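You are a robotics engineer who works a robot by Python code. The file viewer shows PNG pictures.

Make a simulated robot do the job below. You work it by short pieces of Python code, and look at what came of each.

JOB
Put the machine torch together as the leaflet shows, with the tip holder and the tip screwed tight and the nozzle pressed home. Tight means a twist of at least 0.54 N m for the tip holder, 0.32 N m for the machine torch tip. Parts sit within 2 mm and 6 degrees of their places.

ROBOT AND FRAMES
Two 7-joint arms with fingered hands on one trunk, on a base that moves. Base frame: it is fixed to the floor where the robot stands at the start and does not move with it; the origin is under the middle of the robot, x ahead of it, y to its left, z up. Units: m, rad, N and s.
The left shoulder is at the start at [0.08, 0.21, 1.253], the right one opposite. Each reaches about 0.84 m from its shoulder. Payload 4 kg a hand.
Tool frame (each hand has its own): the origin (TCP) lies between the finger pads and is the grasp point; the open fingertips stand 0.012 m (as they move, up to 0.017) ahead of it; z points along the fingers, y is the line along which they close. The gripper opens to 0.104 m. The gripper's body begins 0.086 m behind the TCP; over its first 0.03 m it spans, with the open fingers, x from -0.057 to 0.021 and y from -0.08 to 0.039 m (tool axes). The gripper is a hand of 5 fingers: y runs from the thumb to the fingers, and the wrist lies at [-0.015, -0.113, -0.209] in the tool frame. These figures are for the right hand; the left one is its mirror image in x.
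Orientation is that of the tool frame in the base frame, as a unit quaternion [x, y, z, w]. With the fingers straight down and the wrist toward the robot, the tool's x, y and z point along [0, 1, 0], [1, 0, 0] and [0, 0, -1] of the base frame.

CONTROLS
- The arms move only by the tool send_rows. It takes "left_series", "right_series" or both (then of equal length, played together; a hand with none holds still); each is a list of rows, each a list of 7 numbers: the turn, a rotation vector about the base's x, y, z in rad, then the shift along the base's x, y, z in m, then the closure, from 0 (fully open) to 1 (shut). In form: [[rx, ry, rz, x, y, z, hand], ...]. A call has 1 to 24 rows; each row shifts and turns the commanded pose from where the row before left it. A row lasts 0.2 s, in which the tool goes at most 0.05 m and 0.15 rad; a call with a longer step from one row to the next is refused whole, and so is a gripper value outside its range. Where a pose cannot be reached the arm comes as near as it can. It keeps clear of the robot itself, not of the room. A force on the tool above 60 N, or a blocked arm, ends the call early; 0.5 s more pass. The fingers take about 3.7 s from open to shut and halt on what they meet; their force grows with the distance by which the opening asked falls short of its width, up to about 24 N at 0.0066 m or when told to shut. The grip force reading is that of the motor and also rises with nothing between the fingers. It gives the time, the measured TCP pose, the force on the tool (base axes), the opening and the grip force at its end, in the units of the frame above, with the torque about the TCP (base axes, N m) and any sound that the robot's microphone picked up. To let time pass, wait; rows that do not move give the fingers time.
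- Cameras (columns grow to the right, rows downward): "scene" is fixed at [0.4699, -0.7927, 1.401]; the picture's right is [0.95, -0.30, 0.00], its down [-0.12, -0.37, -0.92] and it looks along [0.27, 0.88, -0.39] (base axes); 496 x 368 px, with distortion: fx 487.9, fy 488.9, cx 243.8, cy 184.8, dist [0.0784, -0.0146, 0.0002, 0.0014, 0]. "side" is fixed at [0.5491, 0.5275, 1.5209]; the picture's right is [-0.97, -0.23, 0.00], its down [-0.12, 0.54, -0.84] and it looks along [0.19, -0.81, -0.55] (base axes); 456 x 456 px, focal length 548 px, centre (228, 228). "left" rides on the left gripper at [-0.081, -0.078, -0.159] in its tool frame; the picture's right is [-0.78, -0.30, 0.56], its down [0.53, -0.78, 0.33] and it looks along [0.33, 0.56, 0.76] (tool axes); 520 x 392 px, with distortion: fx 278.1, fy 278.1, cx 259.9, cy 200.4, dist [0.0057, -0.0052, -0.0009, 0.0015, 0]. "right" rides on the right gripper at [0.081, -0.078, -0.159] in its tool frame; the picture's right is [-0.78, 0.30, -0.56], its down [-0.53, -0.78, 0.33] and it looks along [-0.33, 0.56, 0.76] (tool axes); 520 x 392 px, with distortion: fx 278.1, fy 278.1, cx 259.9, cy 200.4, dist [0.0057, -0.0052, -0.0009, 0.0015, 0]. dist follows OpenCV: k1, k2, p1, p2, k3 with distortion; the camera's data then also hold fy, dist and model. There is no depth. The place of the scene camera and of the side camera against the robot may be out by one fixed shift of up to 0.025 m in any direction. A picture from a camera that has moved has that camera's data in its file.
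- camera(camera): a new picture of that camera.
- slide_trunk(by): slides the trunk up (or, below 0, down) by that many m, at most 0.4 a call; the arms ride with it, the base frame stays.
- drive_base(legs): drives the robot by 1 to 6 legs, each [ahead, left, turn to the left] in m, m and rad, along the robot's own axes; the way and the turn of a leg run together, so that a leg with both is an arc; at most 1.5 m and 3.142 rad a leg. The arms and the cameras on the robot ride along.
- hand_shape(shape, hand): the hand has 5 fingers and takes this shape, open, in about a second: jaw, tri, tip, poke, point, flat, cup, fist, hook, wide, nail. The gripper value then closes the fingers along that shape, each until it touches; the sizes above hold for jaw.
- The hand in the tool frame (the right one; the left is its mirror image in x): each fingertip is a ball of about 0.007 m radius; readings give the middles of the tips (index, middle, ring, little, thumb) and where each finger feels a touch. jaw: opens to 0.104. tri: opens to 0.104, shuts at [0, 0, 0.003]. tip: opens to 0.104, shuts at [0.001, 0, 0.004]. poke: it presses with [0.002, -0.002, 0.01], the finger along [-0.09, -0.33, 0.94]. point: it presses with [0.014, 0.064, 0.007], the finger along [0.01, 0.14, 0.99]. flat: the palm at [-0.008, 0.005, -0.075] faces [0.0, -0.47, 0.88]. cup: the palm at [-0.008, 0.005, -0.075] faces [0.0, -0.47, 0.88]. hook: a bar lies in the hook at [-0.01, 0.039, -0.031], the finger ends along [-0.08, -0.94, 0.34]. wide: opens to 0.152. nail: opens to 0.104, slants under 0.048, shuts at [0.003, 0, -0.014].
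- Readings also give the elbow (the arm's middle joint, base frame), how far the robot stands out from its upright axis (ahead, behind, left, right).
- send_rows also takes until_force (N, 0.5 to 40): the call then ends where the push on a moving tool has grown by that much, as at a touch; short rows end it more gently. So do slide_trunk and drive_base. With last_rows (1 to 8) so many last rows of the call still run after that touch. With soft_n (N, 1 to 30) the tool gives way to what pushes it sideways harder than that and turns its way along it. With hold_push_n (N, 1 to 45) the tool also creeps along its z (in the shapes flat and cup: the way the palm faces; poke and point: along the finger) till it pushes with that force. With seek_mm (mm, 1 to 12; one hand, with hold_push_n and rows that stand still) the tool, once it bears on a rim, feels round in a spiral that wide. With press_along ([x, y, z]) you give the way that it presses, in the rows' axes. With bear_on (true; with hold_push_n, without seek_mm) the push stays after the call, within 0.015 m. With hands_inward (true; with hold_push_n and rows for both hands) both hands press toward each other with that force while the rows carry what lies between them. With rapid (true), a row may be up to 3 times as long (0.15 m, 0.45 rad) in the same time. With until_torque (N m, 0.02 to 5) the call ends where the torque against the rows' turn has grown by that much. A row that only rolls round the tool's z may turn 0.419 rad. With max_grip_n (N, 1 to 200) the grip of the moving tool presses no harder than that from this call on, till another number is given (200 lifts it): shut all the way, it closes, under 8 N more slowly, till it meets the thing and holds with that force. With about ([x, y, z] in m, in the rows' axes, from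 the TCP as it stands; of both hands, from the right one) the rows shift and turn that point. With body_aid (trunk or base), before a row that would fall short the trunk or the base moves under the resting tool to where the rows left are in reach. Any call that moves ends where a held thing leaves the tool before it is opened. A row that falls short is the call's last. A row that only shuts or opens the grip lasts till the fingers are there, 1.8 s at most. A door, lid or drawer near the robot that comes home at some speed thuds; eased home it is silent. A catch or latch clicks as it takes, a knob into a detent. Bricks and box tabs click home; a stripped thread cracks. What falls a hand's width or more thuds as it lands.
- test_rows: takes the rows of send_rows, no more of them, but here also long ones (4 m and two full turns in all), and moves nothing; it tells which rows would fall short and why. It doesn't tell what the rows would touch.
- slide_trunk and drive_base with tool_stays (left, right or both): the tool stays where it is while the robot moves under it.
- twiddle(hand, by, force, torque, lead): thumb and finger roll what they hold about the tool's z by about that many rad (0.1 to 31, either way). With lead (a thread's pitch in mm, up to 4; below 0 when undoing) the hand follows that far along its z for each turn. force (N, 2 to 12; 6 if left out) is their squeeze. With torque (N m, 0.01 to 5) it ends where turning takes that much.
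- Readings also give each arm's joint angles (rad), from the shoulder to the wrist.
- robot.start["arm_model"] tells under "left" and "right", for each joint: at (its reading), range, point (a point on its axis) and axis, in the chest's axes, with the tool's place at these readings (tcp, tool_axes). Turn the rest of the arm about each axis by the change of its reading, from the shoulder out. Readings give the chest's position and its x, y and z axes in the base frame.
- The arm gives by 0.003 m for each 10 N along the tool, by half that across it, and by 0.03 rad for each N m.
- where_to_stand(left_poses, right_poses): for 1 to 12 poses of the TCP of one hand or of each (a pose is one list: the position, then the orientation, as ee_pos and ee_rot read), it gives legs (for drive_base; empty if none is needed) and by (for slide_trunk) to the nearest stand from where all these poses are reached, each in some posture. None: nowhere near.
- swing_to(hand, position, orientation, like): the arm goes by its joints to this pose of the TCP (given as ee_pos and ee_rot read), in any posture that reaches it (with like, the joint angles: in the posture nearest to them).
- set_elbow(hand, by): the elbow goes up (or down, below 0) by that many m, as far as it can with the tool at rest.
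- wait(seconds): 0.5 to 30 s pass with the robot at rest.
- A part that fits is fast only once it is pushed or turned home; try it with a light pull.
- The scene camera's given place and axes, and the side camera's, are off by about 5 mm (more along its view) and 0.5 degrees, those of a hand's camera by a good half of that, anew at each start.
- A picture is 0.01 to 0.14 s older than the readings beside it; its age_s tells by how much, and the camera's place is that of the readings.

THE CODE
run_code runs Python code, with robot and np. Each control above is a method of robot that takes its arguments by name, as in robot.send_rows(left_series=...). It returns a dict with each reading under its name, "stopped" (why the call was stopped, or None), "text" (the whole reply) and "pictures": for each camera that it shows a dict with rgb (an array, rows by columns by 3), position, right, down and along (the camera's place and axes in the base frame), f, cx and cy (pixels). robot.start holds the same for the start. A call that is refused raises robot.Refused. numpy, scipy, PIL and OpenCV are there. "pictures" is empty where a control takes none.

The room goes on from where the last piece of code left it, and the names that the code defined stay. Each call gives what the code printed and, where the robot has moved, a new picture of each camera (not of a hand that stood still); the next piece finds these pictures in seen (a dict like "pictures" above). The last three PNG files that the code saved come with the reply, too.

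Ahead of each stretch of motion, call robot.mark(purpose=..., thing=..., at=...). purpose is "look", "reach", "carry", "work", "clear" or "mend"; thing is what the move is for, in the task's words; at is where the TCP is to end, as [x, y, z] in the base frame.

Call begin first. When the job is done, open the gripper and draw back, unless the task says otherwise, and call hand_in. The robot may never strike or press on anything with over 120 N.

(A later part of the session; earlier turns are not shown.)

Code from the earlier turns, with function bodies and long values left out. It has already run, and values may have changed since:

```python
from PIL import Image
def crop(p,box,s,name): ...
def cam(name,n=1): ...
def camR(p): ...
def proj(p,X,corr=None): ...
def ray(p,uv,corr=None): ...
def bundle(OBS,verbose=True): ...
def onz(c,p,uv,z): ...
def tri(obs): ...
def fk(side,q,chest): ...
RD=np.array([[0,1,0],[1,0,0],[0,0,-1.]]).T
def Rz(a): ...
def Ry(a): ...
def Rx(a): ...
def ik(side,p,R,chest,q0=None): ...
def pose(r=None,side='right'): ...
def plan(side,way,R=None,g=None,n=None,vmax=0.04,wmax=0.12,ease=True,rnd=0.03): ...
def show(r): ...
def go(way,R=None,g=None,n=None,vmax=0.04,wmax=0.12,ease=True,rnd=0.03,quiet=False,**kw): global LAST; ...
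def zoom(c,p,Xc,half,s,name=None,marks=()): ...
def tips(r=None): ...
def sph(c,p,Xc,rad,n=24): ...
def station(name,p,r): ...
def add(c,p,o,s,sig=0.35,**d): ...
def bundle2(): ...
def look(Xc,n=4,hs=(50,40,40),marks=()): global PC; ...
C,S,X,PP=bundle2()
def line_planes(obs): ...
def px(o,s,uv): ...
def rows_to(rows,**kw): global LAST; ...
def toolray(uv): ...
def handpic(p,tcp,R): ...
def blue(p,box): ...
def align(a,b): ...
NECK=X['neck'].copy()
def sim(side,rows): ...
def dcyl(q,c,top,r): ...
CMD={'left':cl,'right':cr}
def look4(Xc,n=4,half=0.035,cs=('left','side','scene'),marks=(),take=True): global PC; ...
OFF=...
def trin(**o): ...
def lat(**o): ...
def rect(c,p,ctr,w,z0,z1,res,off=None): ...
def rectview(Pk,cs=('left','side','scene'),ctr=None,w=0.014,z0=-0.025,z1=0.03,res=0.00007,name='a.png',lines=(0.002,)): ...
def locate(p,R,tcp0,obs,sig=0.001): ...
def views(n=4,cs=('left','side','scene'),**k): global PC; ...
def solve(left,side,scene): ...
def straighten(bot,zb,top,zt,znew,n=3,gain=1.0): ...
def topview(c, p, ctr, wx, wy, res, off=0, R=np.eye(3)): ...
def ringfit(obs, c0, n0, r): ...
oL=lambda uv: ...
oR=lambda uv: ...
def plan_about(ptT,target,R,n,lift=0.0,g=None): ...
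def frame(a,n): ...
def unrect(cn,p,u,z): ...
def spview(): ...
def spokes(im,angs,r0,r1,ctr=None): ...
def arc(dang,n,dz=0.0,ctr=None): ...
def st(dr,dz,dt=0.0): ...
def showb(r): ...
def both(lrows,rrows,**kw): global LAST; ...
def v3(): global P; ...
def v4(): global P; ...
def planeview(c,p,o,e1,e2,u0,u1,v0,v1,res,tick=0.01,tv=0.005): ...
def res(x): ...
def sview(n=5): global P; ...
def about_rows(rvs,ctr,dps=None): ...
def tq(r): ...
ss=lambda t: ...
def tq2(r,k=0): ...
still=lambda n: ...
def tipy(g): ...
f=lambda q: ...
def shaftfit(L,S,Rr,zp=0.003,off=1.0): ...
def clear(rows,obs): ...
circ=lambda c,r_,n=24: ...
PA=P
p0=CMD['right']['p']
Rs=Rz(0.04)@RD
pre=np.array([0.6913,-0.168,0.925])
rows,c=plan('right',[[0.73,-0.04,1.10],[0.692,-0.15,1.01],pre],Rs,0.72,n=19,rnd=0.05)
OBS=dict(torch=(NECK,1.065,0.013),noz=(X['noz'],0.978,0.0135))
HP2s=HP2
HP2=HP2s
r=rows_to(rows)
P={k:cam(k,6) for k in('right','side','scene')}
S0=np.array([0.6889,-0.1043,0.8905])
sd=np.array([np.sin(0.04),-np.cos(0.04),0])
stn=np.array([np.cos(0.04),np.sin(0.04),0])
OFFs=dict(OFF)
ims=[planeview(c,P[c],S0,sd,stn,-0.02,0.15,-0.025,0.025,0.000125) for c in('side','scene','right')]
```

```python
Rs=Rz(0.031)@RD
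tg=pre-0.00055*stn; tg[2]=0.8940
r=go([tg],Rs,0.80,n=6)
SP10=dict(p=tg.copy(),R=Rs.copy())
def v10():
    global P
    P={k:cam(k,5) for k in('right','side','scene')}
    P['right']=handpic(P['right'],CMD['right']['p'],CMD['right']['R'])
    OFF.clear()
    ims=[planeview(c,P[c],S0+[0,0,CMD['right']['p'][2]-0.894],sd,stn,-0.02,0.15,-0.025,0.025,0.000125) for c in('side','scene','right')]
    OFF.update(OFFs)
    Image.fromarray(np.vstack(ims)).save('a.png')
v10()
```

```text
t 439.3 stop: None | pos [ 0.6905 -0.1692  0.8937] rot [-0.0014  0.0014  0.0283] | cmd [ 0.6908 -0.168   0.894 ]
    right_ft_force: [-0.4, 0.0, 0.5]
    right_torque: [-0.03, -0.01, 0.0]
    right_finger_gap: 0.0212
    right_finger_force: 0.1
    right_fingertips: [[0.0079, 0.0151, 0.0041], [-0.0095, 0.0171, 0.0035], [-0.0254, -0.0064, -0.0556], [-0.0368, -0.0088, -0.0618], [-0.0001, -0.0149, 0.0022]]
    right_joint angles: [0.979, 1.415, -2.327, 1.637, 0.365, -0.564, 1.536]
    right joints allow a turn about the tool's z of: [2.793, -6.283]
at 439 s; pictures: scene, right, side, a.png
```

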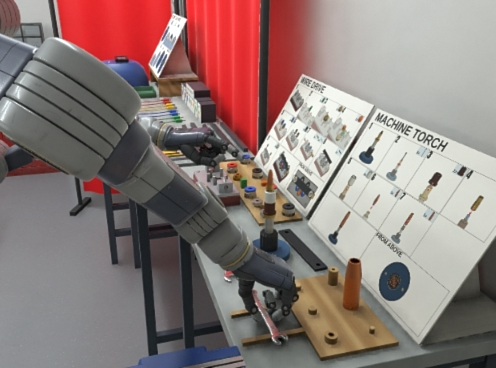

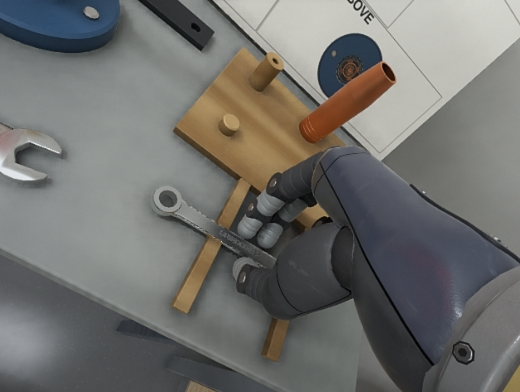

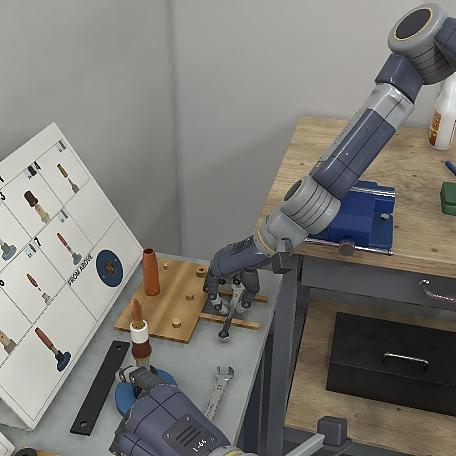

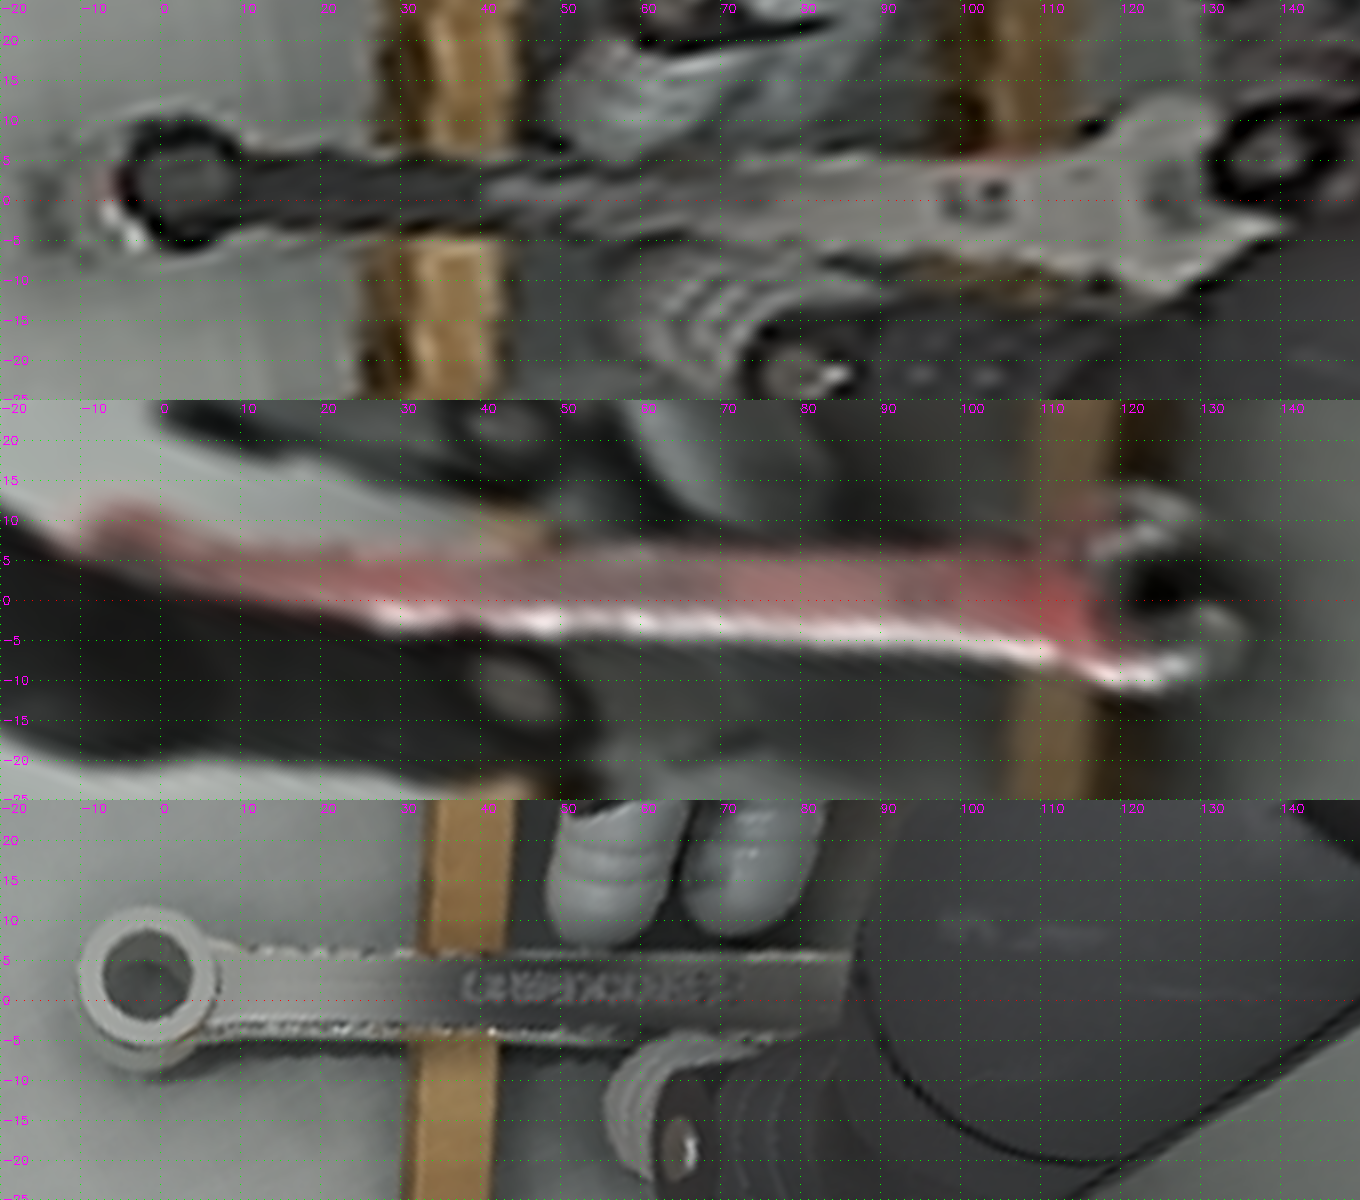

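```python
r=rows_to([[0,0,0,0.0003,0,0,1.0]]+[[0]*6+[1.0]]*2,max_grip_n=7)
tc=r.get('right_touch')
if tc and sum(t is not None for t in tc)==3 and all(abs(t[2]-0.003)<0.0025 for t in tc if t is not None):
    robot.mark(purpose='carry',thing='10 mm spanner',at=[0.79,-0.03,1.05])
    r=rows_to([st(0,d) for d in(0.002,0.004,0.004)])
v10()
```

```text
t 440.9 stop: None | pos [ 0.6909 -0.1682  0.8951] rot [0.     0.0028 0.0283] | cmd [ 0.6911 -0.168   0.894 ]
    right_ft_force: [0.0, -0.3, 0.0]
    right_mean force: [0.12, -0.24, 0.39]
    right_torque: [0.01, 0.02, -0.03]
    right_finger_gap: 0.0078
    right_finger_force: 6.5
    right_fingertips: [[0.0089, 0.0107, 0.0042], [-0.0091, 0.0111, 0.0036], [-0.0252, -0.007, -0.0617], [-0.0359, -0.0069, -0.0667], [-0.0004, -0.0114, 0.0028]]
    right_touch: [[0.0093, 0.0056, 0.0032], [-0.0102, 0.0059, 0.0039], -, -, [-0.0003, -0.0063, 0.0031]]
    right_joint angles: [0.977, 1.415, -2.325, 1.637, 0.367, -0.564, 1.536]
    right joints allow a turn about the tool's z of: [2.793, -6.283]
t 442.0 stop: None | pos [ 0.6903 -0.1706  0.9033] rot [-0.0014  0.0014  0.0283] | cmd [ 0.6911 -0.168   0.904 ]
    right_ft_force: [-0.4, -0.6, -0.7]
    right_torque: [0.02, 0.0, 0.0]
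    right_finger_gap: 0.0078
    right_finger_force: 6.8
    right_fingertips: [[0.0089, 0.0107, 0.0042], [-0.0091, 0.0111, 0.0036], [-0.0249, -0.0031, -0.0656], [-0.0371, -0.0069, -0.071], [-0.0002, -0.0115, 0.0033]]
    right_touch: [[0.0094, 0.005, 0.0041], [-0.0098, 0.006, 0.0044], -, -, [0.0001, -0.0065, 0.0042]]
    right_joint angles: [0.981, 1.447, -2.32, 1.662, 0.394, -0.567, 1.527]
    right joints allow a turn about the tool's z of: [2.618, -6.283]
at 442 s; pictures: scene, right, side, a.png
```

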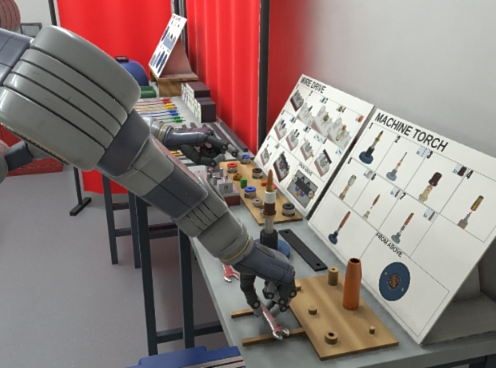

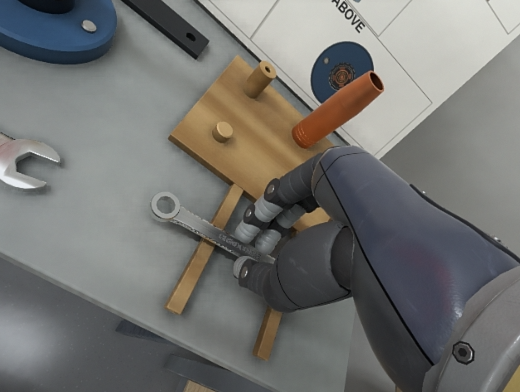

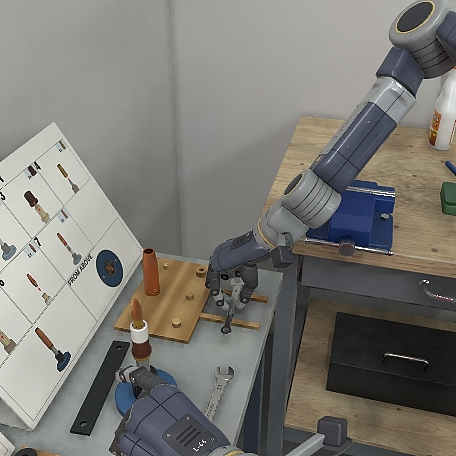

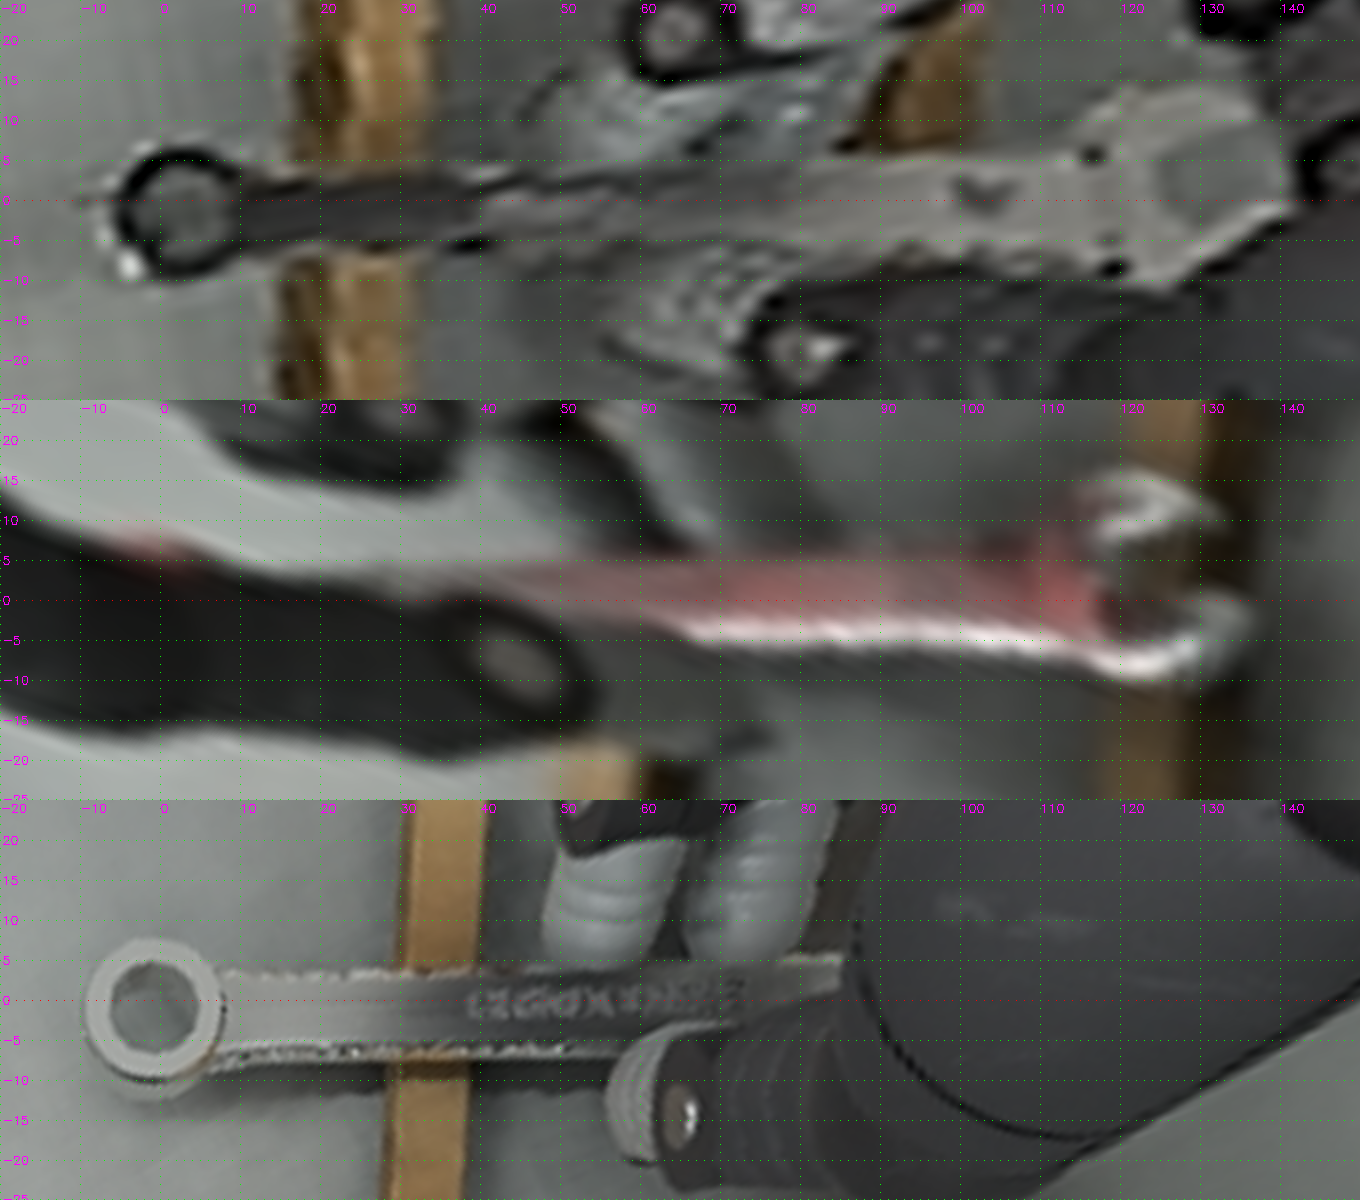

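```python
c=CMD['right']; ringW=S0+[0,0,0.0093]-0.0013*sd-0.002*stn; RG=c['R'].T@(ringW-c['p']); print(RG)
shW=-(sd+0.028*stn); az0=np.arctan2(shW[1],shW[0]); print(np.degrees(az0))
az=np.radians(106.6); rad=np.array([np.cos(az),np.sin(az),0]); tan=np.array([rad[1],-rad[0],0])
Rt=Rz(az-az0)@c['R']; tg=NECK+[0,0,0.066]-Rt@RG; p0=c['p']
rows,cc=plan('right',[p0+[0,0,0.09],[0.745,-0.10,1.085],tg+[0,0,0.014],tg],Rt,1.0,n=17,rnd=0.04)
clear(rows,OBS); print(min(dcyl(p+R@RG,NECK,1.065,0.006) for p,R in sim('right',np.array(rows))[:-2]), min(dcyl(p+R@[-0.07,0,0.004],X['noz'],0.978,0.014) for p,R in sim('right',np.array(rows))))
t=robot.test_rows(right_series=rows+[[0,0,0,0,0,-0.036,1.0]])['text']; print(t[:200])
if t.startswith('every'):
    r=rows_to(rows)
def tview(n=6,z0=0.035,z1=0.08,zp=None):
    global P
    P=views(n=n,z0=z0,z1=z1,res=0.00007,w=0.015,lines=(0.0045,0.0085))
    zp=(CMD['right']['p']+CMD['right']['R']@RG-NECK)[2] if zp is None else zp
    a=planeview('left',P['left'],NECK,-rad,[0,0,1],-0.02,0.15,zp-0.02,zp+0.02,0.000125)
    ims=[a]+[planeview(c,P[c],NECK+[0,0,zp],-rad,tan,-0.02,0.15,-0.02,0.02,0.000125) for c in('side','scene','right')]
    Image.fromarray(np.vstack(ims)).save('b.png'); print('plane',zp)
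tview()
```

```text
[ 0.065  -0.0022  0.0042]
93.89569395167823
{'torch': np.float64(43.4), 'noz': np.float64(75.7)}
0.018325484304383632 0.1144818246114854
every row is in reach
right fingertips at the last pose, as now bent (base frame): [[0.799, -0.019, 1.038], [0.803, -0.037, 1.038], [0.793, -0.056, 1.108], [0.794, -0.068, 1.113], [0.779, -0.034, 1.03
t 447.2 stop: None | pos [ 0.7906 -0.0314  1.0786] rot [0.0014 0.0014 0.2566] | cmd [ 0.7901 -0.0297  1.0775]
    right_ft_force: [0.4, 0.0, -0.2]
    right_torque: [-0.01, -0.01, 0.01]
    right_finger_gap: 0.0078
    right_finger_force: 6.9
    right_fingertips: [[0.0089, 0.0103, 0.0045], [-0.0095, 0.0106, 0.0027], [-0.0249, -0.0031, -0.0656], [-0.0371, -0.0069, -0.071], [-0.0002, -0.0115, 0.0033]]
    right_touch: [[0.0087, 0.0052, 0.0048], [-0.0099, 0.0065, 0.004], -, -, [0.0003, -0.0067, 0.0038]]
    right_joint angles: [0.635, 1.143, -1.265, 1.531, 0.799, -1.262, 0.52]
    right joints allow a turn about the tool's z of: [2.443, -2.094]
left right = [-0.5323 -0.8466]
side right = [-0.9119 -0.4104]
scene right = [ 0.9392 -0.3434]
panel width 430 mm/px 0.06999999999999999
plane 0.06600000000000006
at 447 s; pictures: scene, right, side, a.png, b.png
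```

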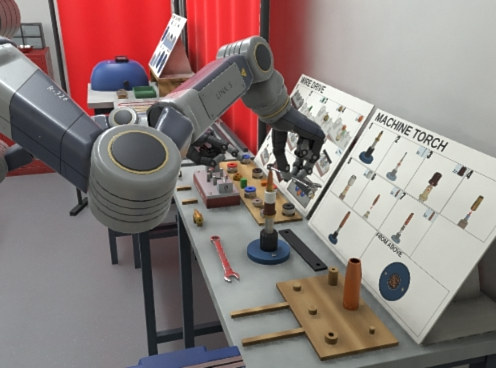

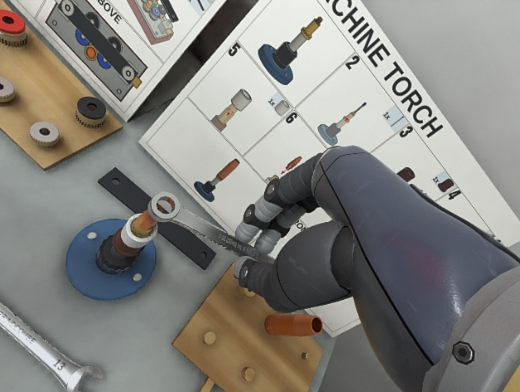

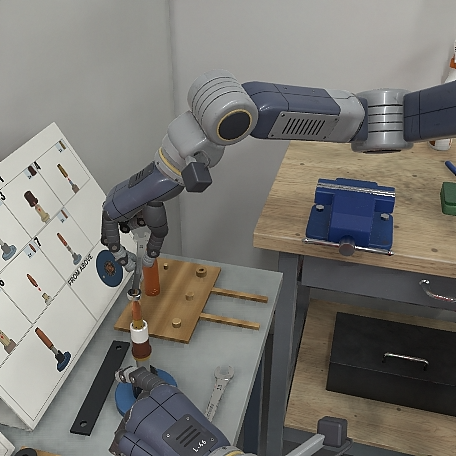

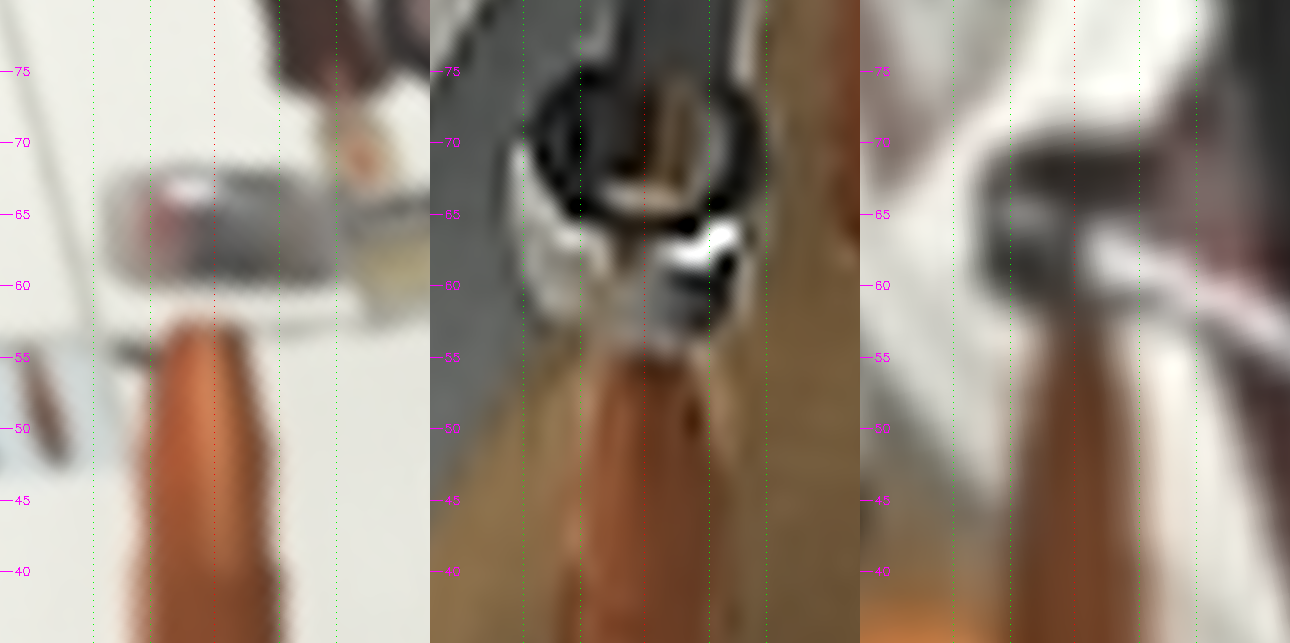

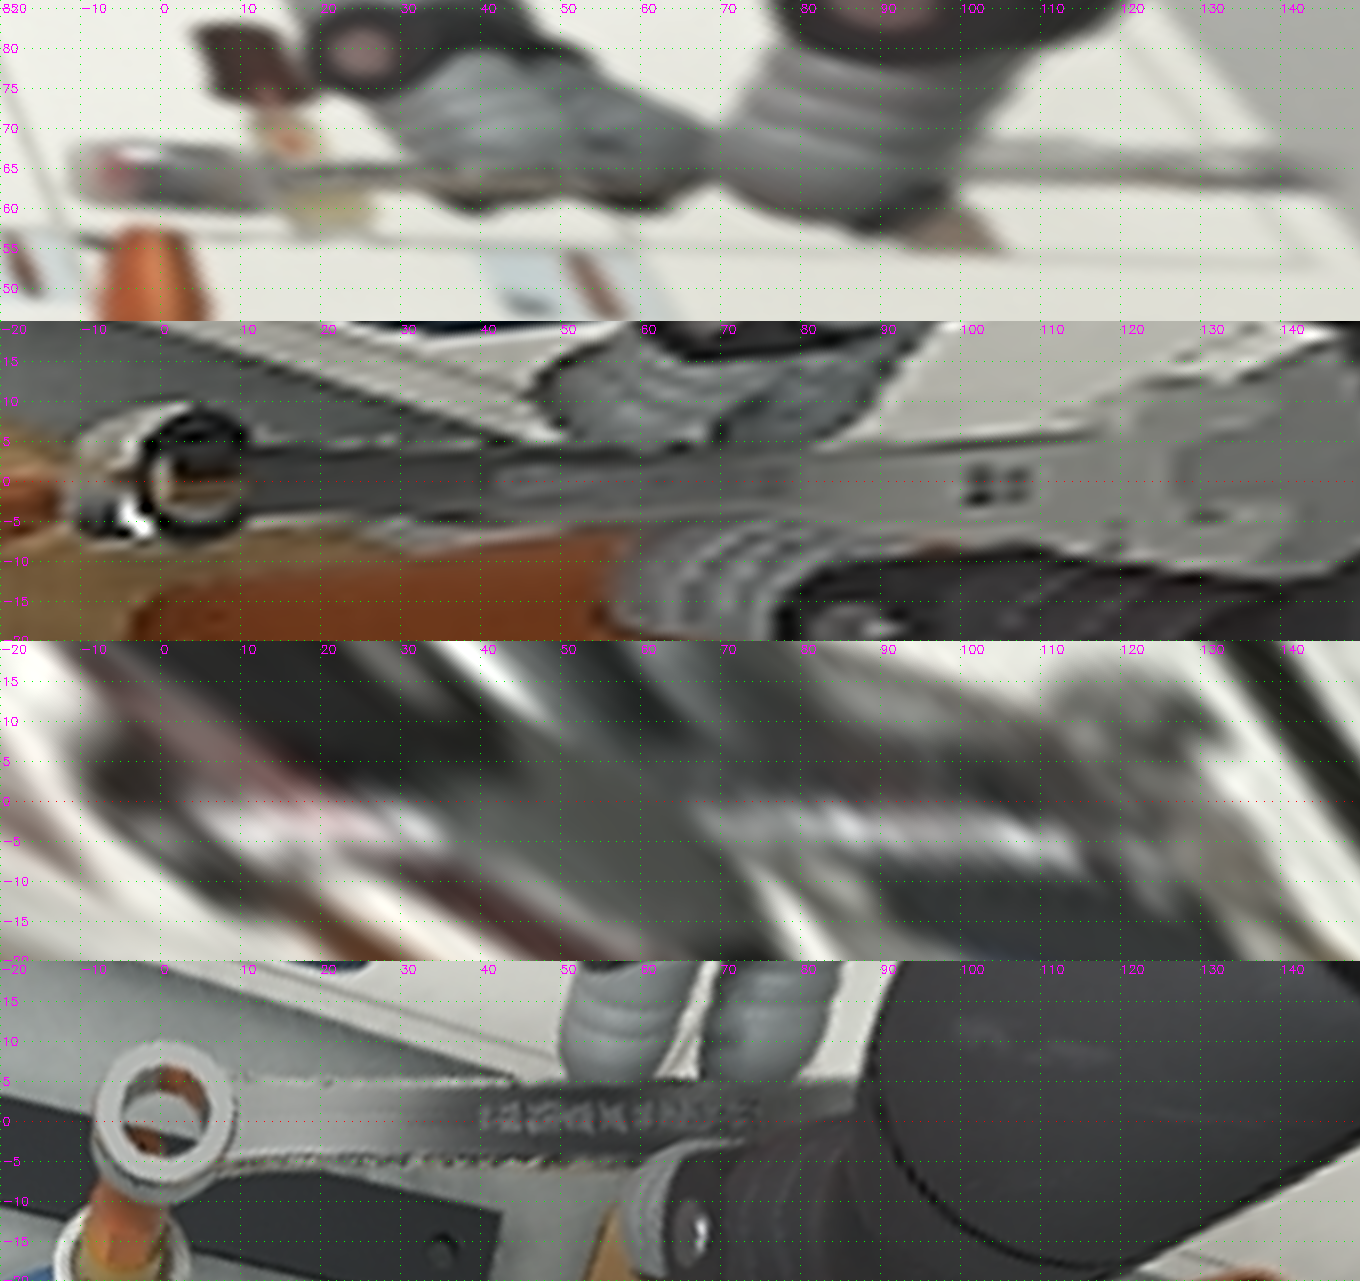

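```python
e=solve(1.15,-0.2,1.3); print(e, r['right_elbow'])
rows=[[0,0,0,-e[0]*0.6,-e[1]*0.6,-0.002,1],[0,0,0,-e[0]*0.3,-e[1]*0.3,-0.004,1],st(0,-0.003)]
r=rows_to(rows,until_force=3)
tview(z0=0.025,z1=0.07)
```

```text
[ 0.0008 -0.0018] [0.4871, -0.2878, 1.2056]
t 448.2 stop: None | pos [ 0.7904 -0.0291  1.0704] rot [ 0.0014 -0.0014  0.2566] | cmd [ 0.7894 -0.028   1.0685]
    right_ft_force: [-0.3, 0.3, -0.2]
    right_torque: [-0.03, 0.02, 0.0]
    right_finger_gap: 0.0078
    right_finger_force: 7.4
    right_fingertips: [[0.0089, 0.0103, 0.0045], [-0.0095, 0.0106, 0.0027], [-0.0249, -0.0031, -0.0656], [-0.0371, -0.0069, -0.071], [-0.0002, -0.0115, 0.0033]]
    right_touch: [[0.0088, 0.0049, 0.0036], [-0.0097, 0.0061, 0.0044], -, -, [0.0007, -0.0059, 0.0038]]
    right_joint angles: [0.635, 1.122, -1.278, 1.527, 0.78, -1.246, 0.525]
    right joints allow a turn about the tool's z of: [2.443, -2.094]
left right = [-0.5323 -0.8466]
side right = [-0.9119 -0.4104]
scene right = [ 0.9392 -0.3434]
panel width 430 mm/px 0.06999999999999999
plane 0.05700000000000016
at 448 s; pictures: scene, right, side, a.png, b.png
```

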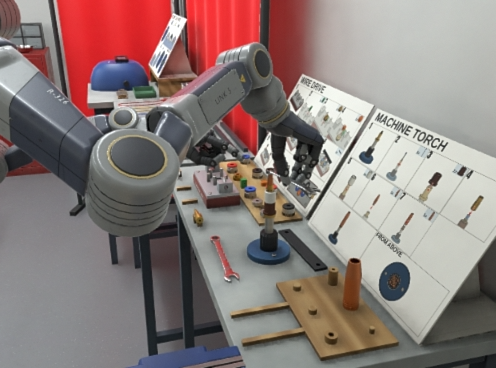

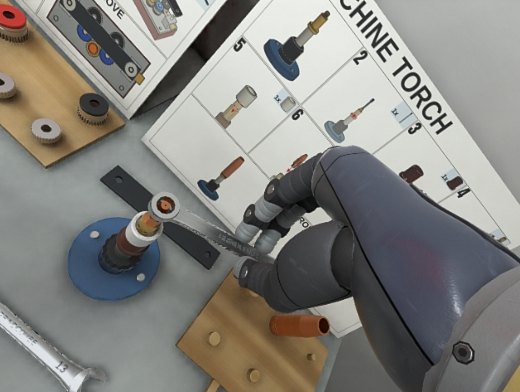

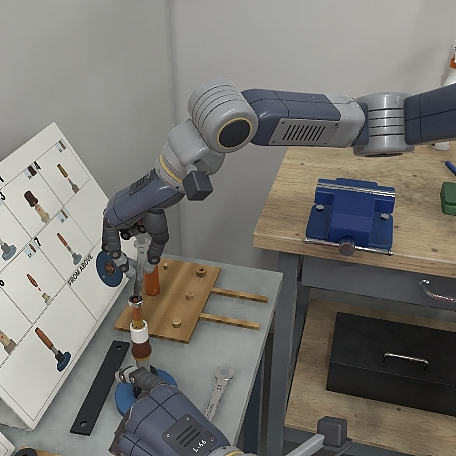

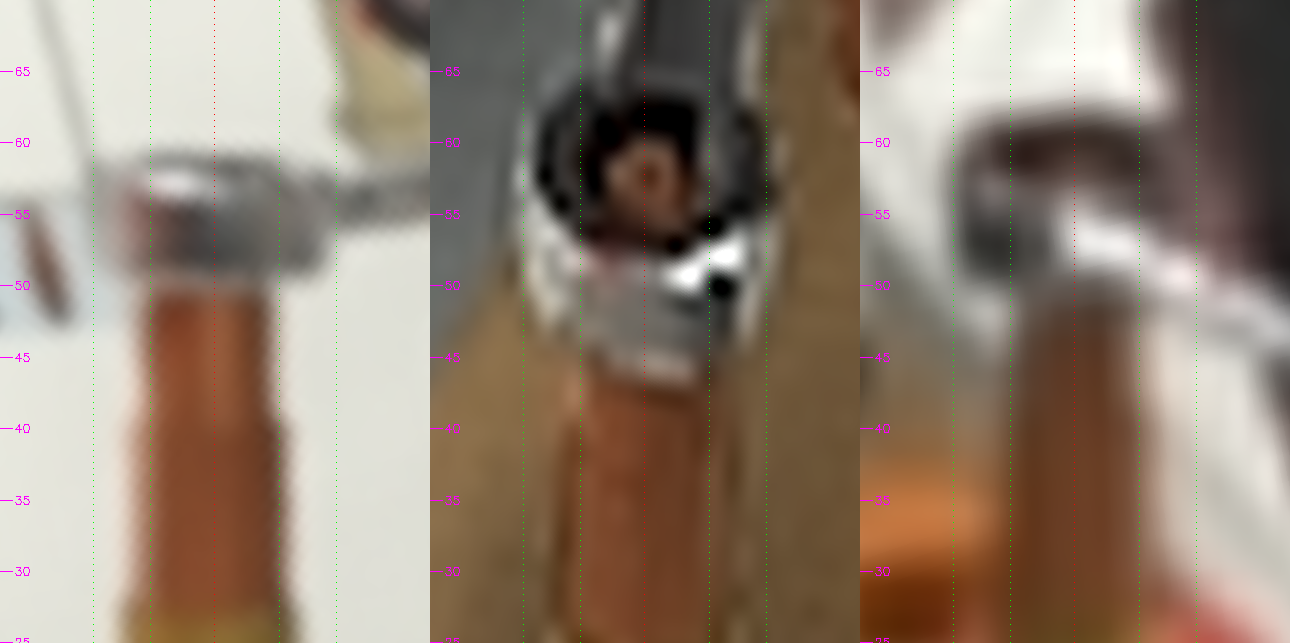

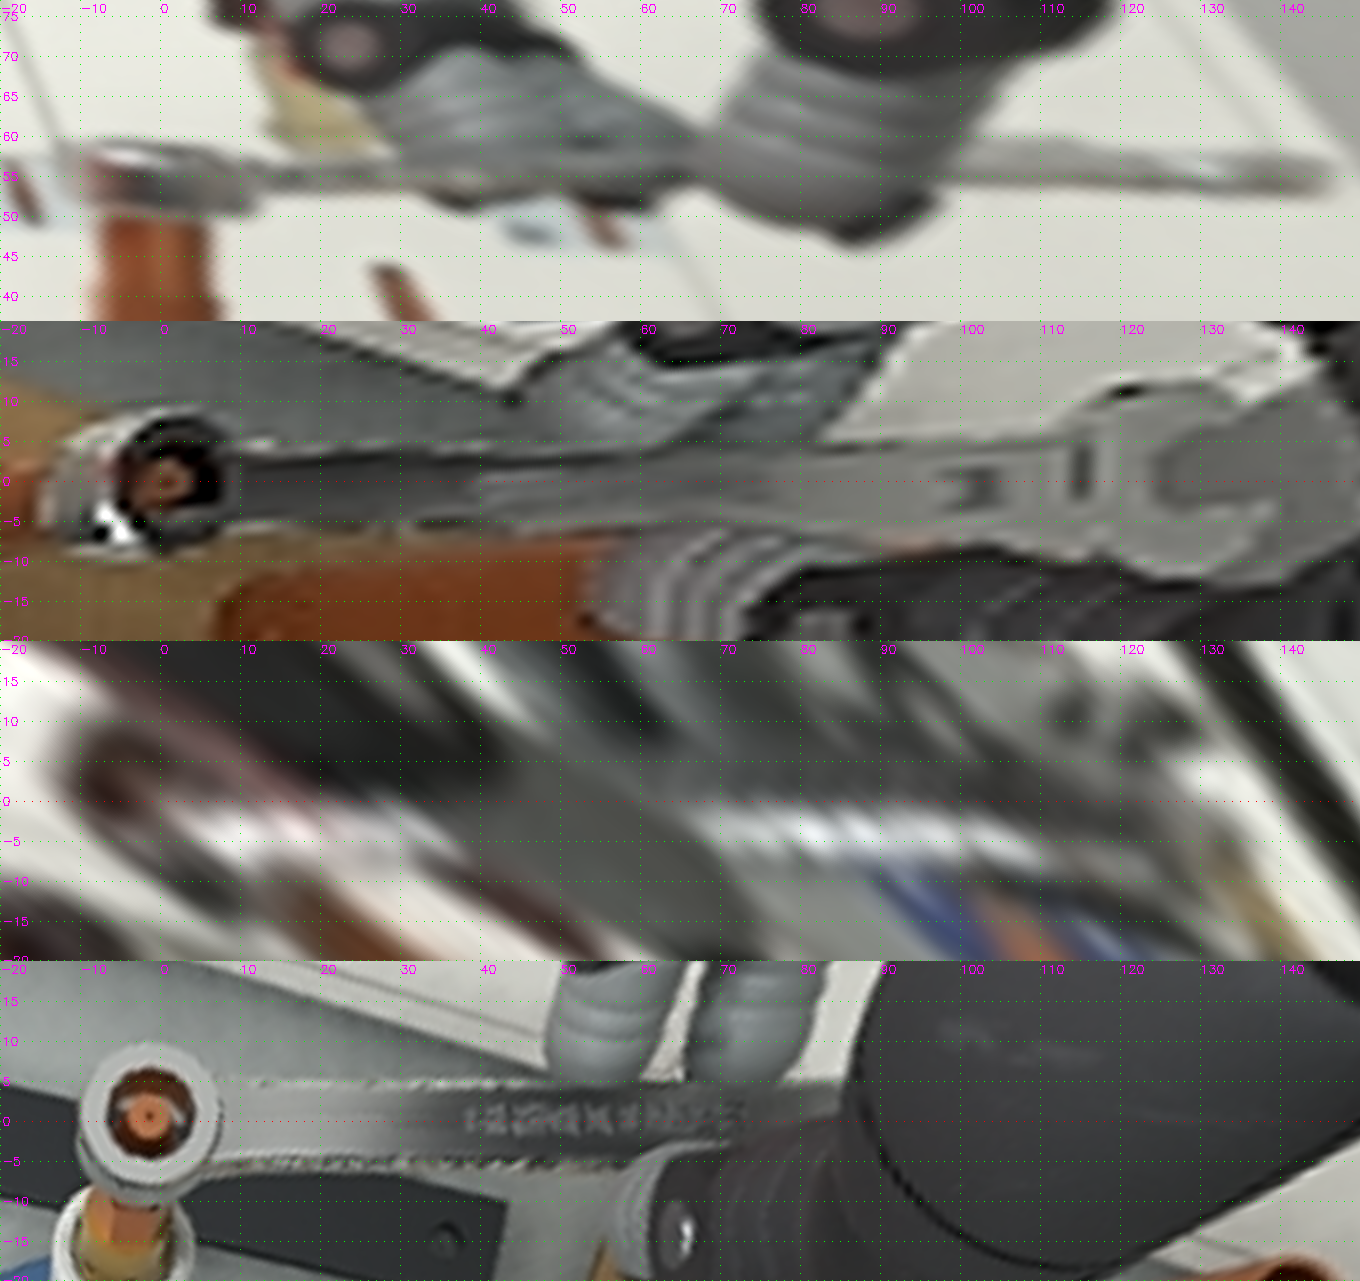

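```python
r=rows_to([st(0,-0.002,0.0001)]+[st(0,-0.002)]*2+[st(0,-0.0015)]*4,until_force=2.5)
tview(z0=0.02,z1=0.065)
```

```text
t 449.9 stop: None | pos [ 0.7906 -0.0286  1.0572] rot [ 0.0014 -0.0014  0.2554] | cmd [ 0.7895 -0.028   1.0565]
    right_ft_force: [-0.3, 0.5, 0.3]
    right_torque: [0.02, -0.01, 0.0]
    right_finger_gap: 0.0088
    right_finger_force: 7.4
    right_fingertips: [[0.0089, 0.0086, 0.0034], [-0.0095, 0.0104, 0.003], [-0.0249, -0.0031, -0.0656], [-0.0371, -0.0069, -0.071], [-0.0002, -0.0115, 0.0033]]
    right_touch: [[0.0087, 0.006, 0.0035], [-0.0102, 0.0052, 0.0047], -, -, [0.0001, -0.0063, 0.0038]]
    right_joint angles: [0.639, 1.096, -1.292, 1.518, 0.757, -1.223, 0.52]
    right joints allow a turn about the tool's z of: [2.443, -2.094]
left right = [-0.5323 -0.8466]
side right = [-0.9119 -0.4104]
scene right = [ 0.9392 -0.3434]
panel width 430 mm/px 0.06999999999999999
plane 0.04499999999999993
at 450 s; pictures: scene, right, side, a.png, b.png
```

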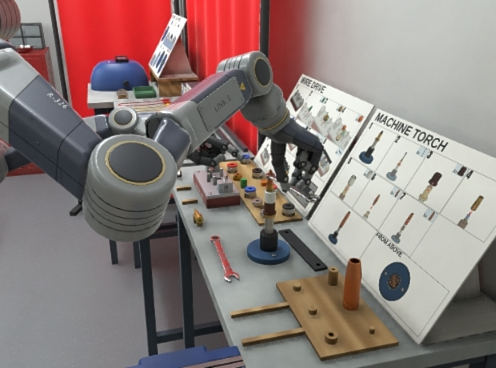

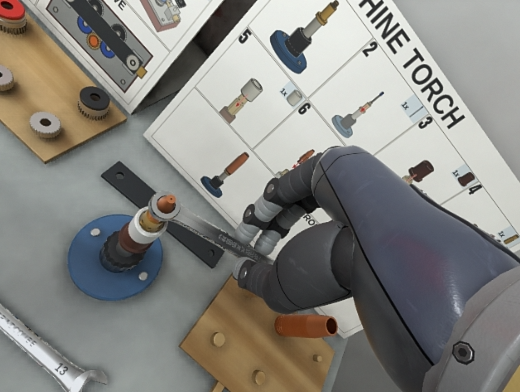

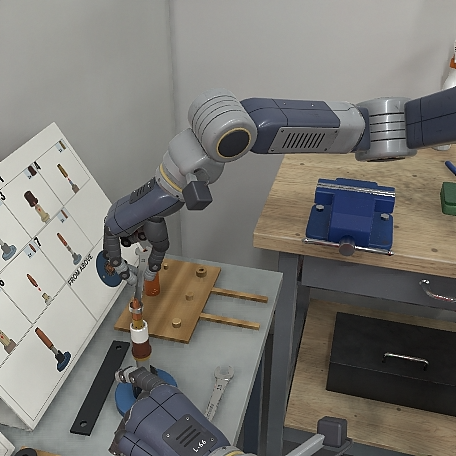

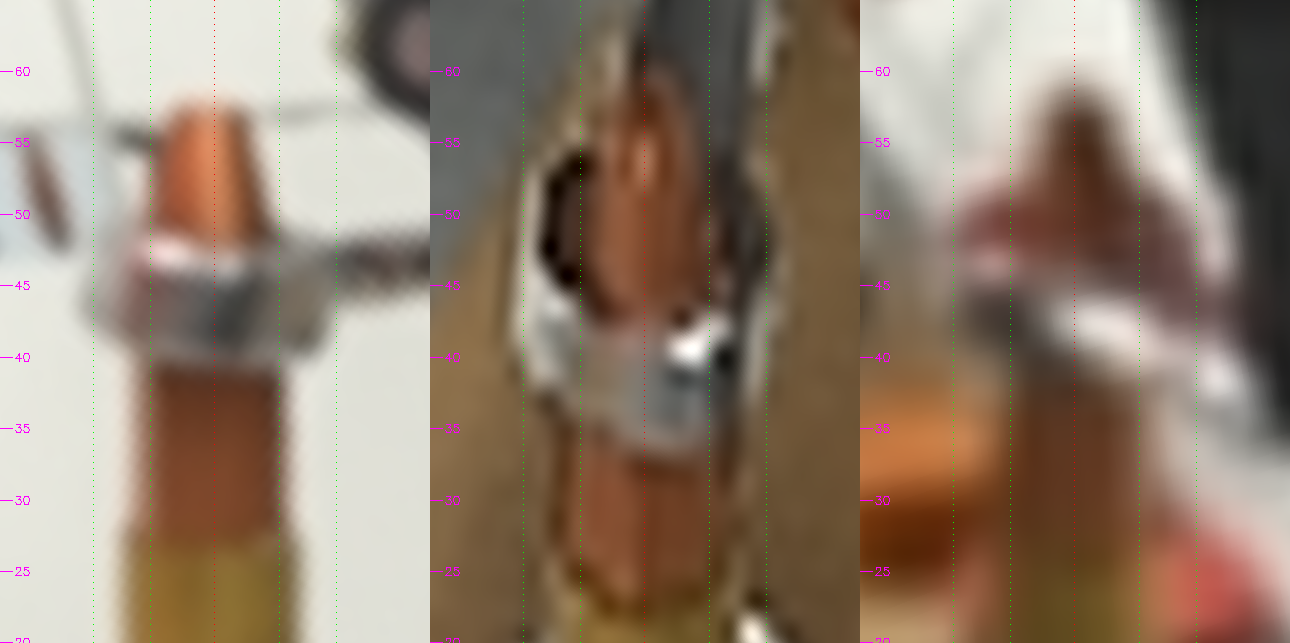

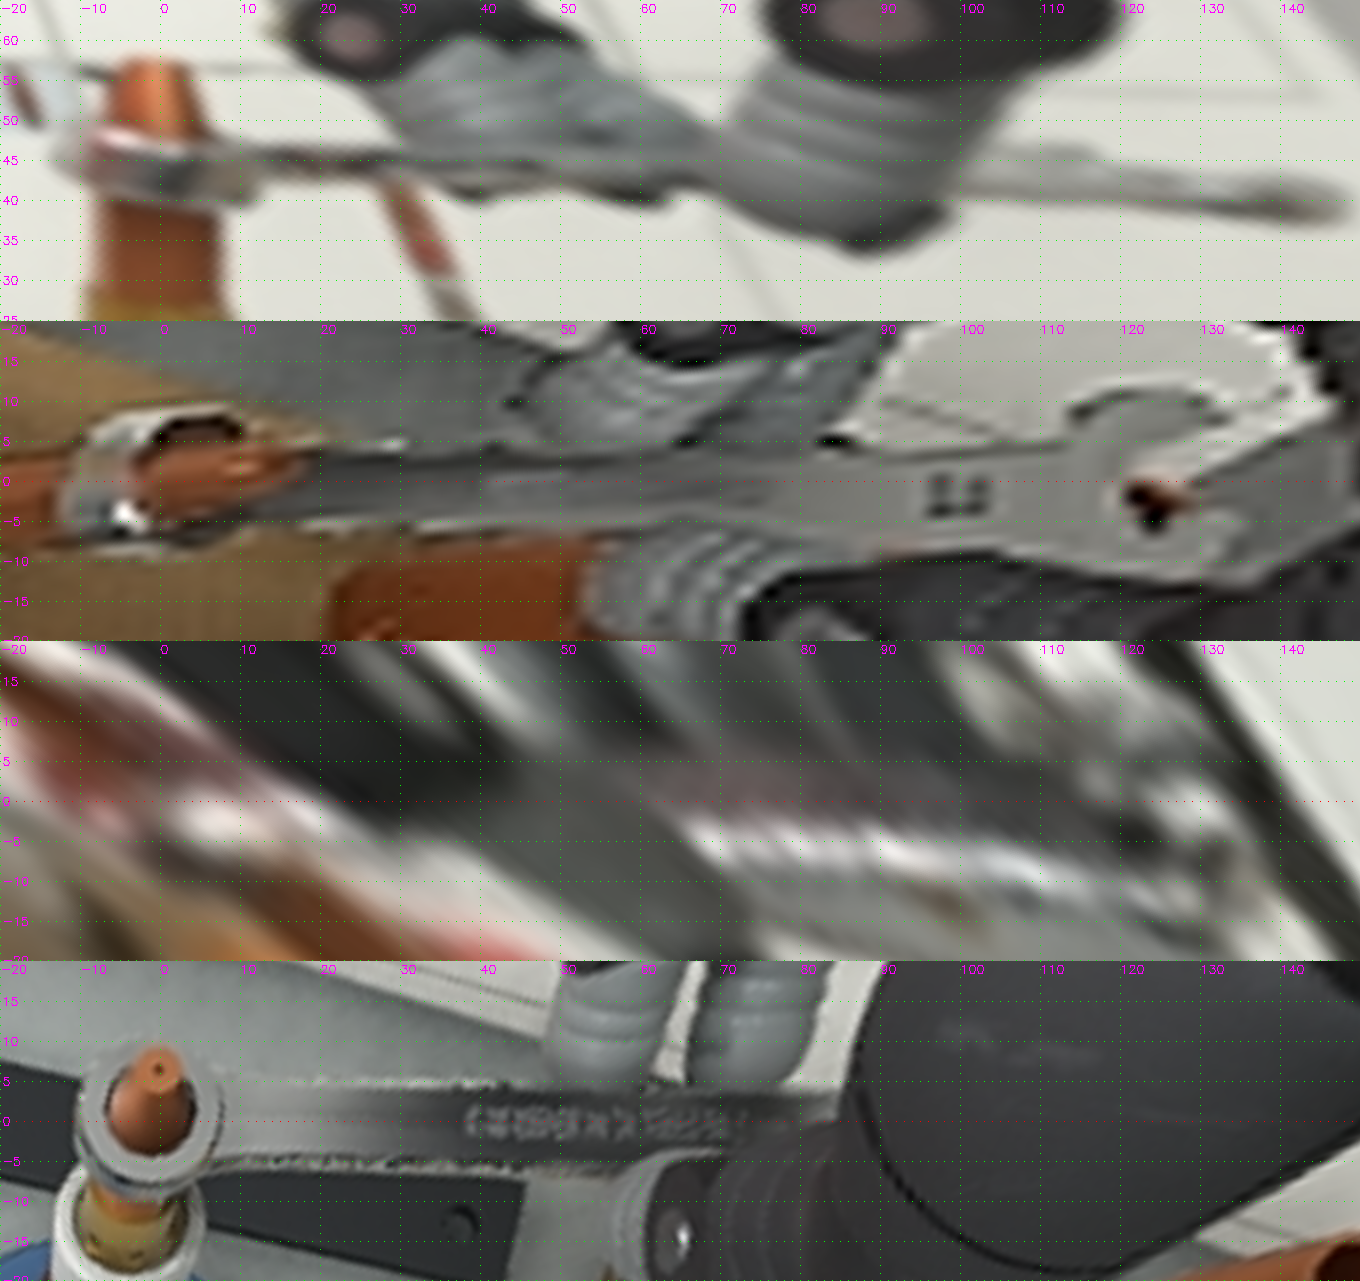

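```python
P=views(n=25,z0=0.02,z1=0.065)
ims=[]
for c_,z0_,z1_ in(('left',0.022,0.052),('side',0.018,0.048),('right',0.012,0.042),('scene',0.02,0.05)):
    im,rt,u,z=rect(c_,P[c_],NECK,0.009,z0_,z1_,0.00005,OFF.get(c_)); im=im[:600].astype(float)
    im=np.clip((im-20)*1.9,0,255).astype(np.uint8); im[::8,180]=(0,255,0)
    ims.append(im); print(c_,np.degrees(np.arctan2(rt[1],rt[0]))-90)
Image.fromarray(np.hstack(ims)).save('a.png')
zoom('right',P['right'],NECK+[0,0,0.04],(28,28),16,'b.png');
```

```text
left right = [-0.5323 -0.8466]
side right = [-0.9119 -0.4104]
scene right = [ 0.9392 -0.3434]
panel width 401 mm/px 0.06999999999999999
left -212.1583090230469
side -245.76916959365198
right -178.66373130059958
scene -110.08689979175055
b.png right origin (136, 182) scale 16
at 450 s; pictures: a.png, b.png
```

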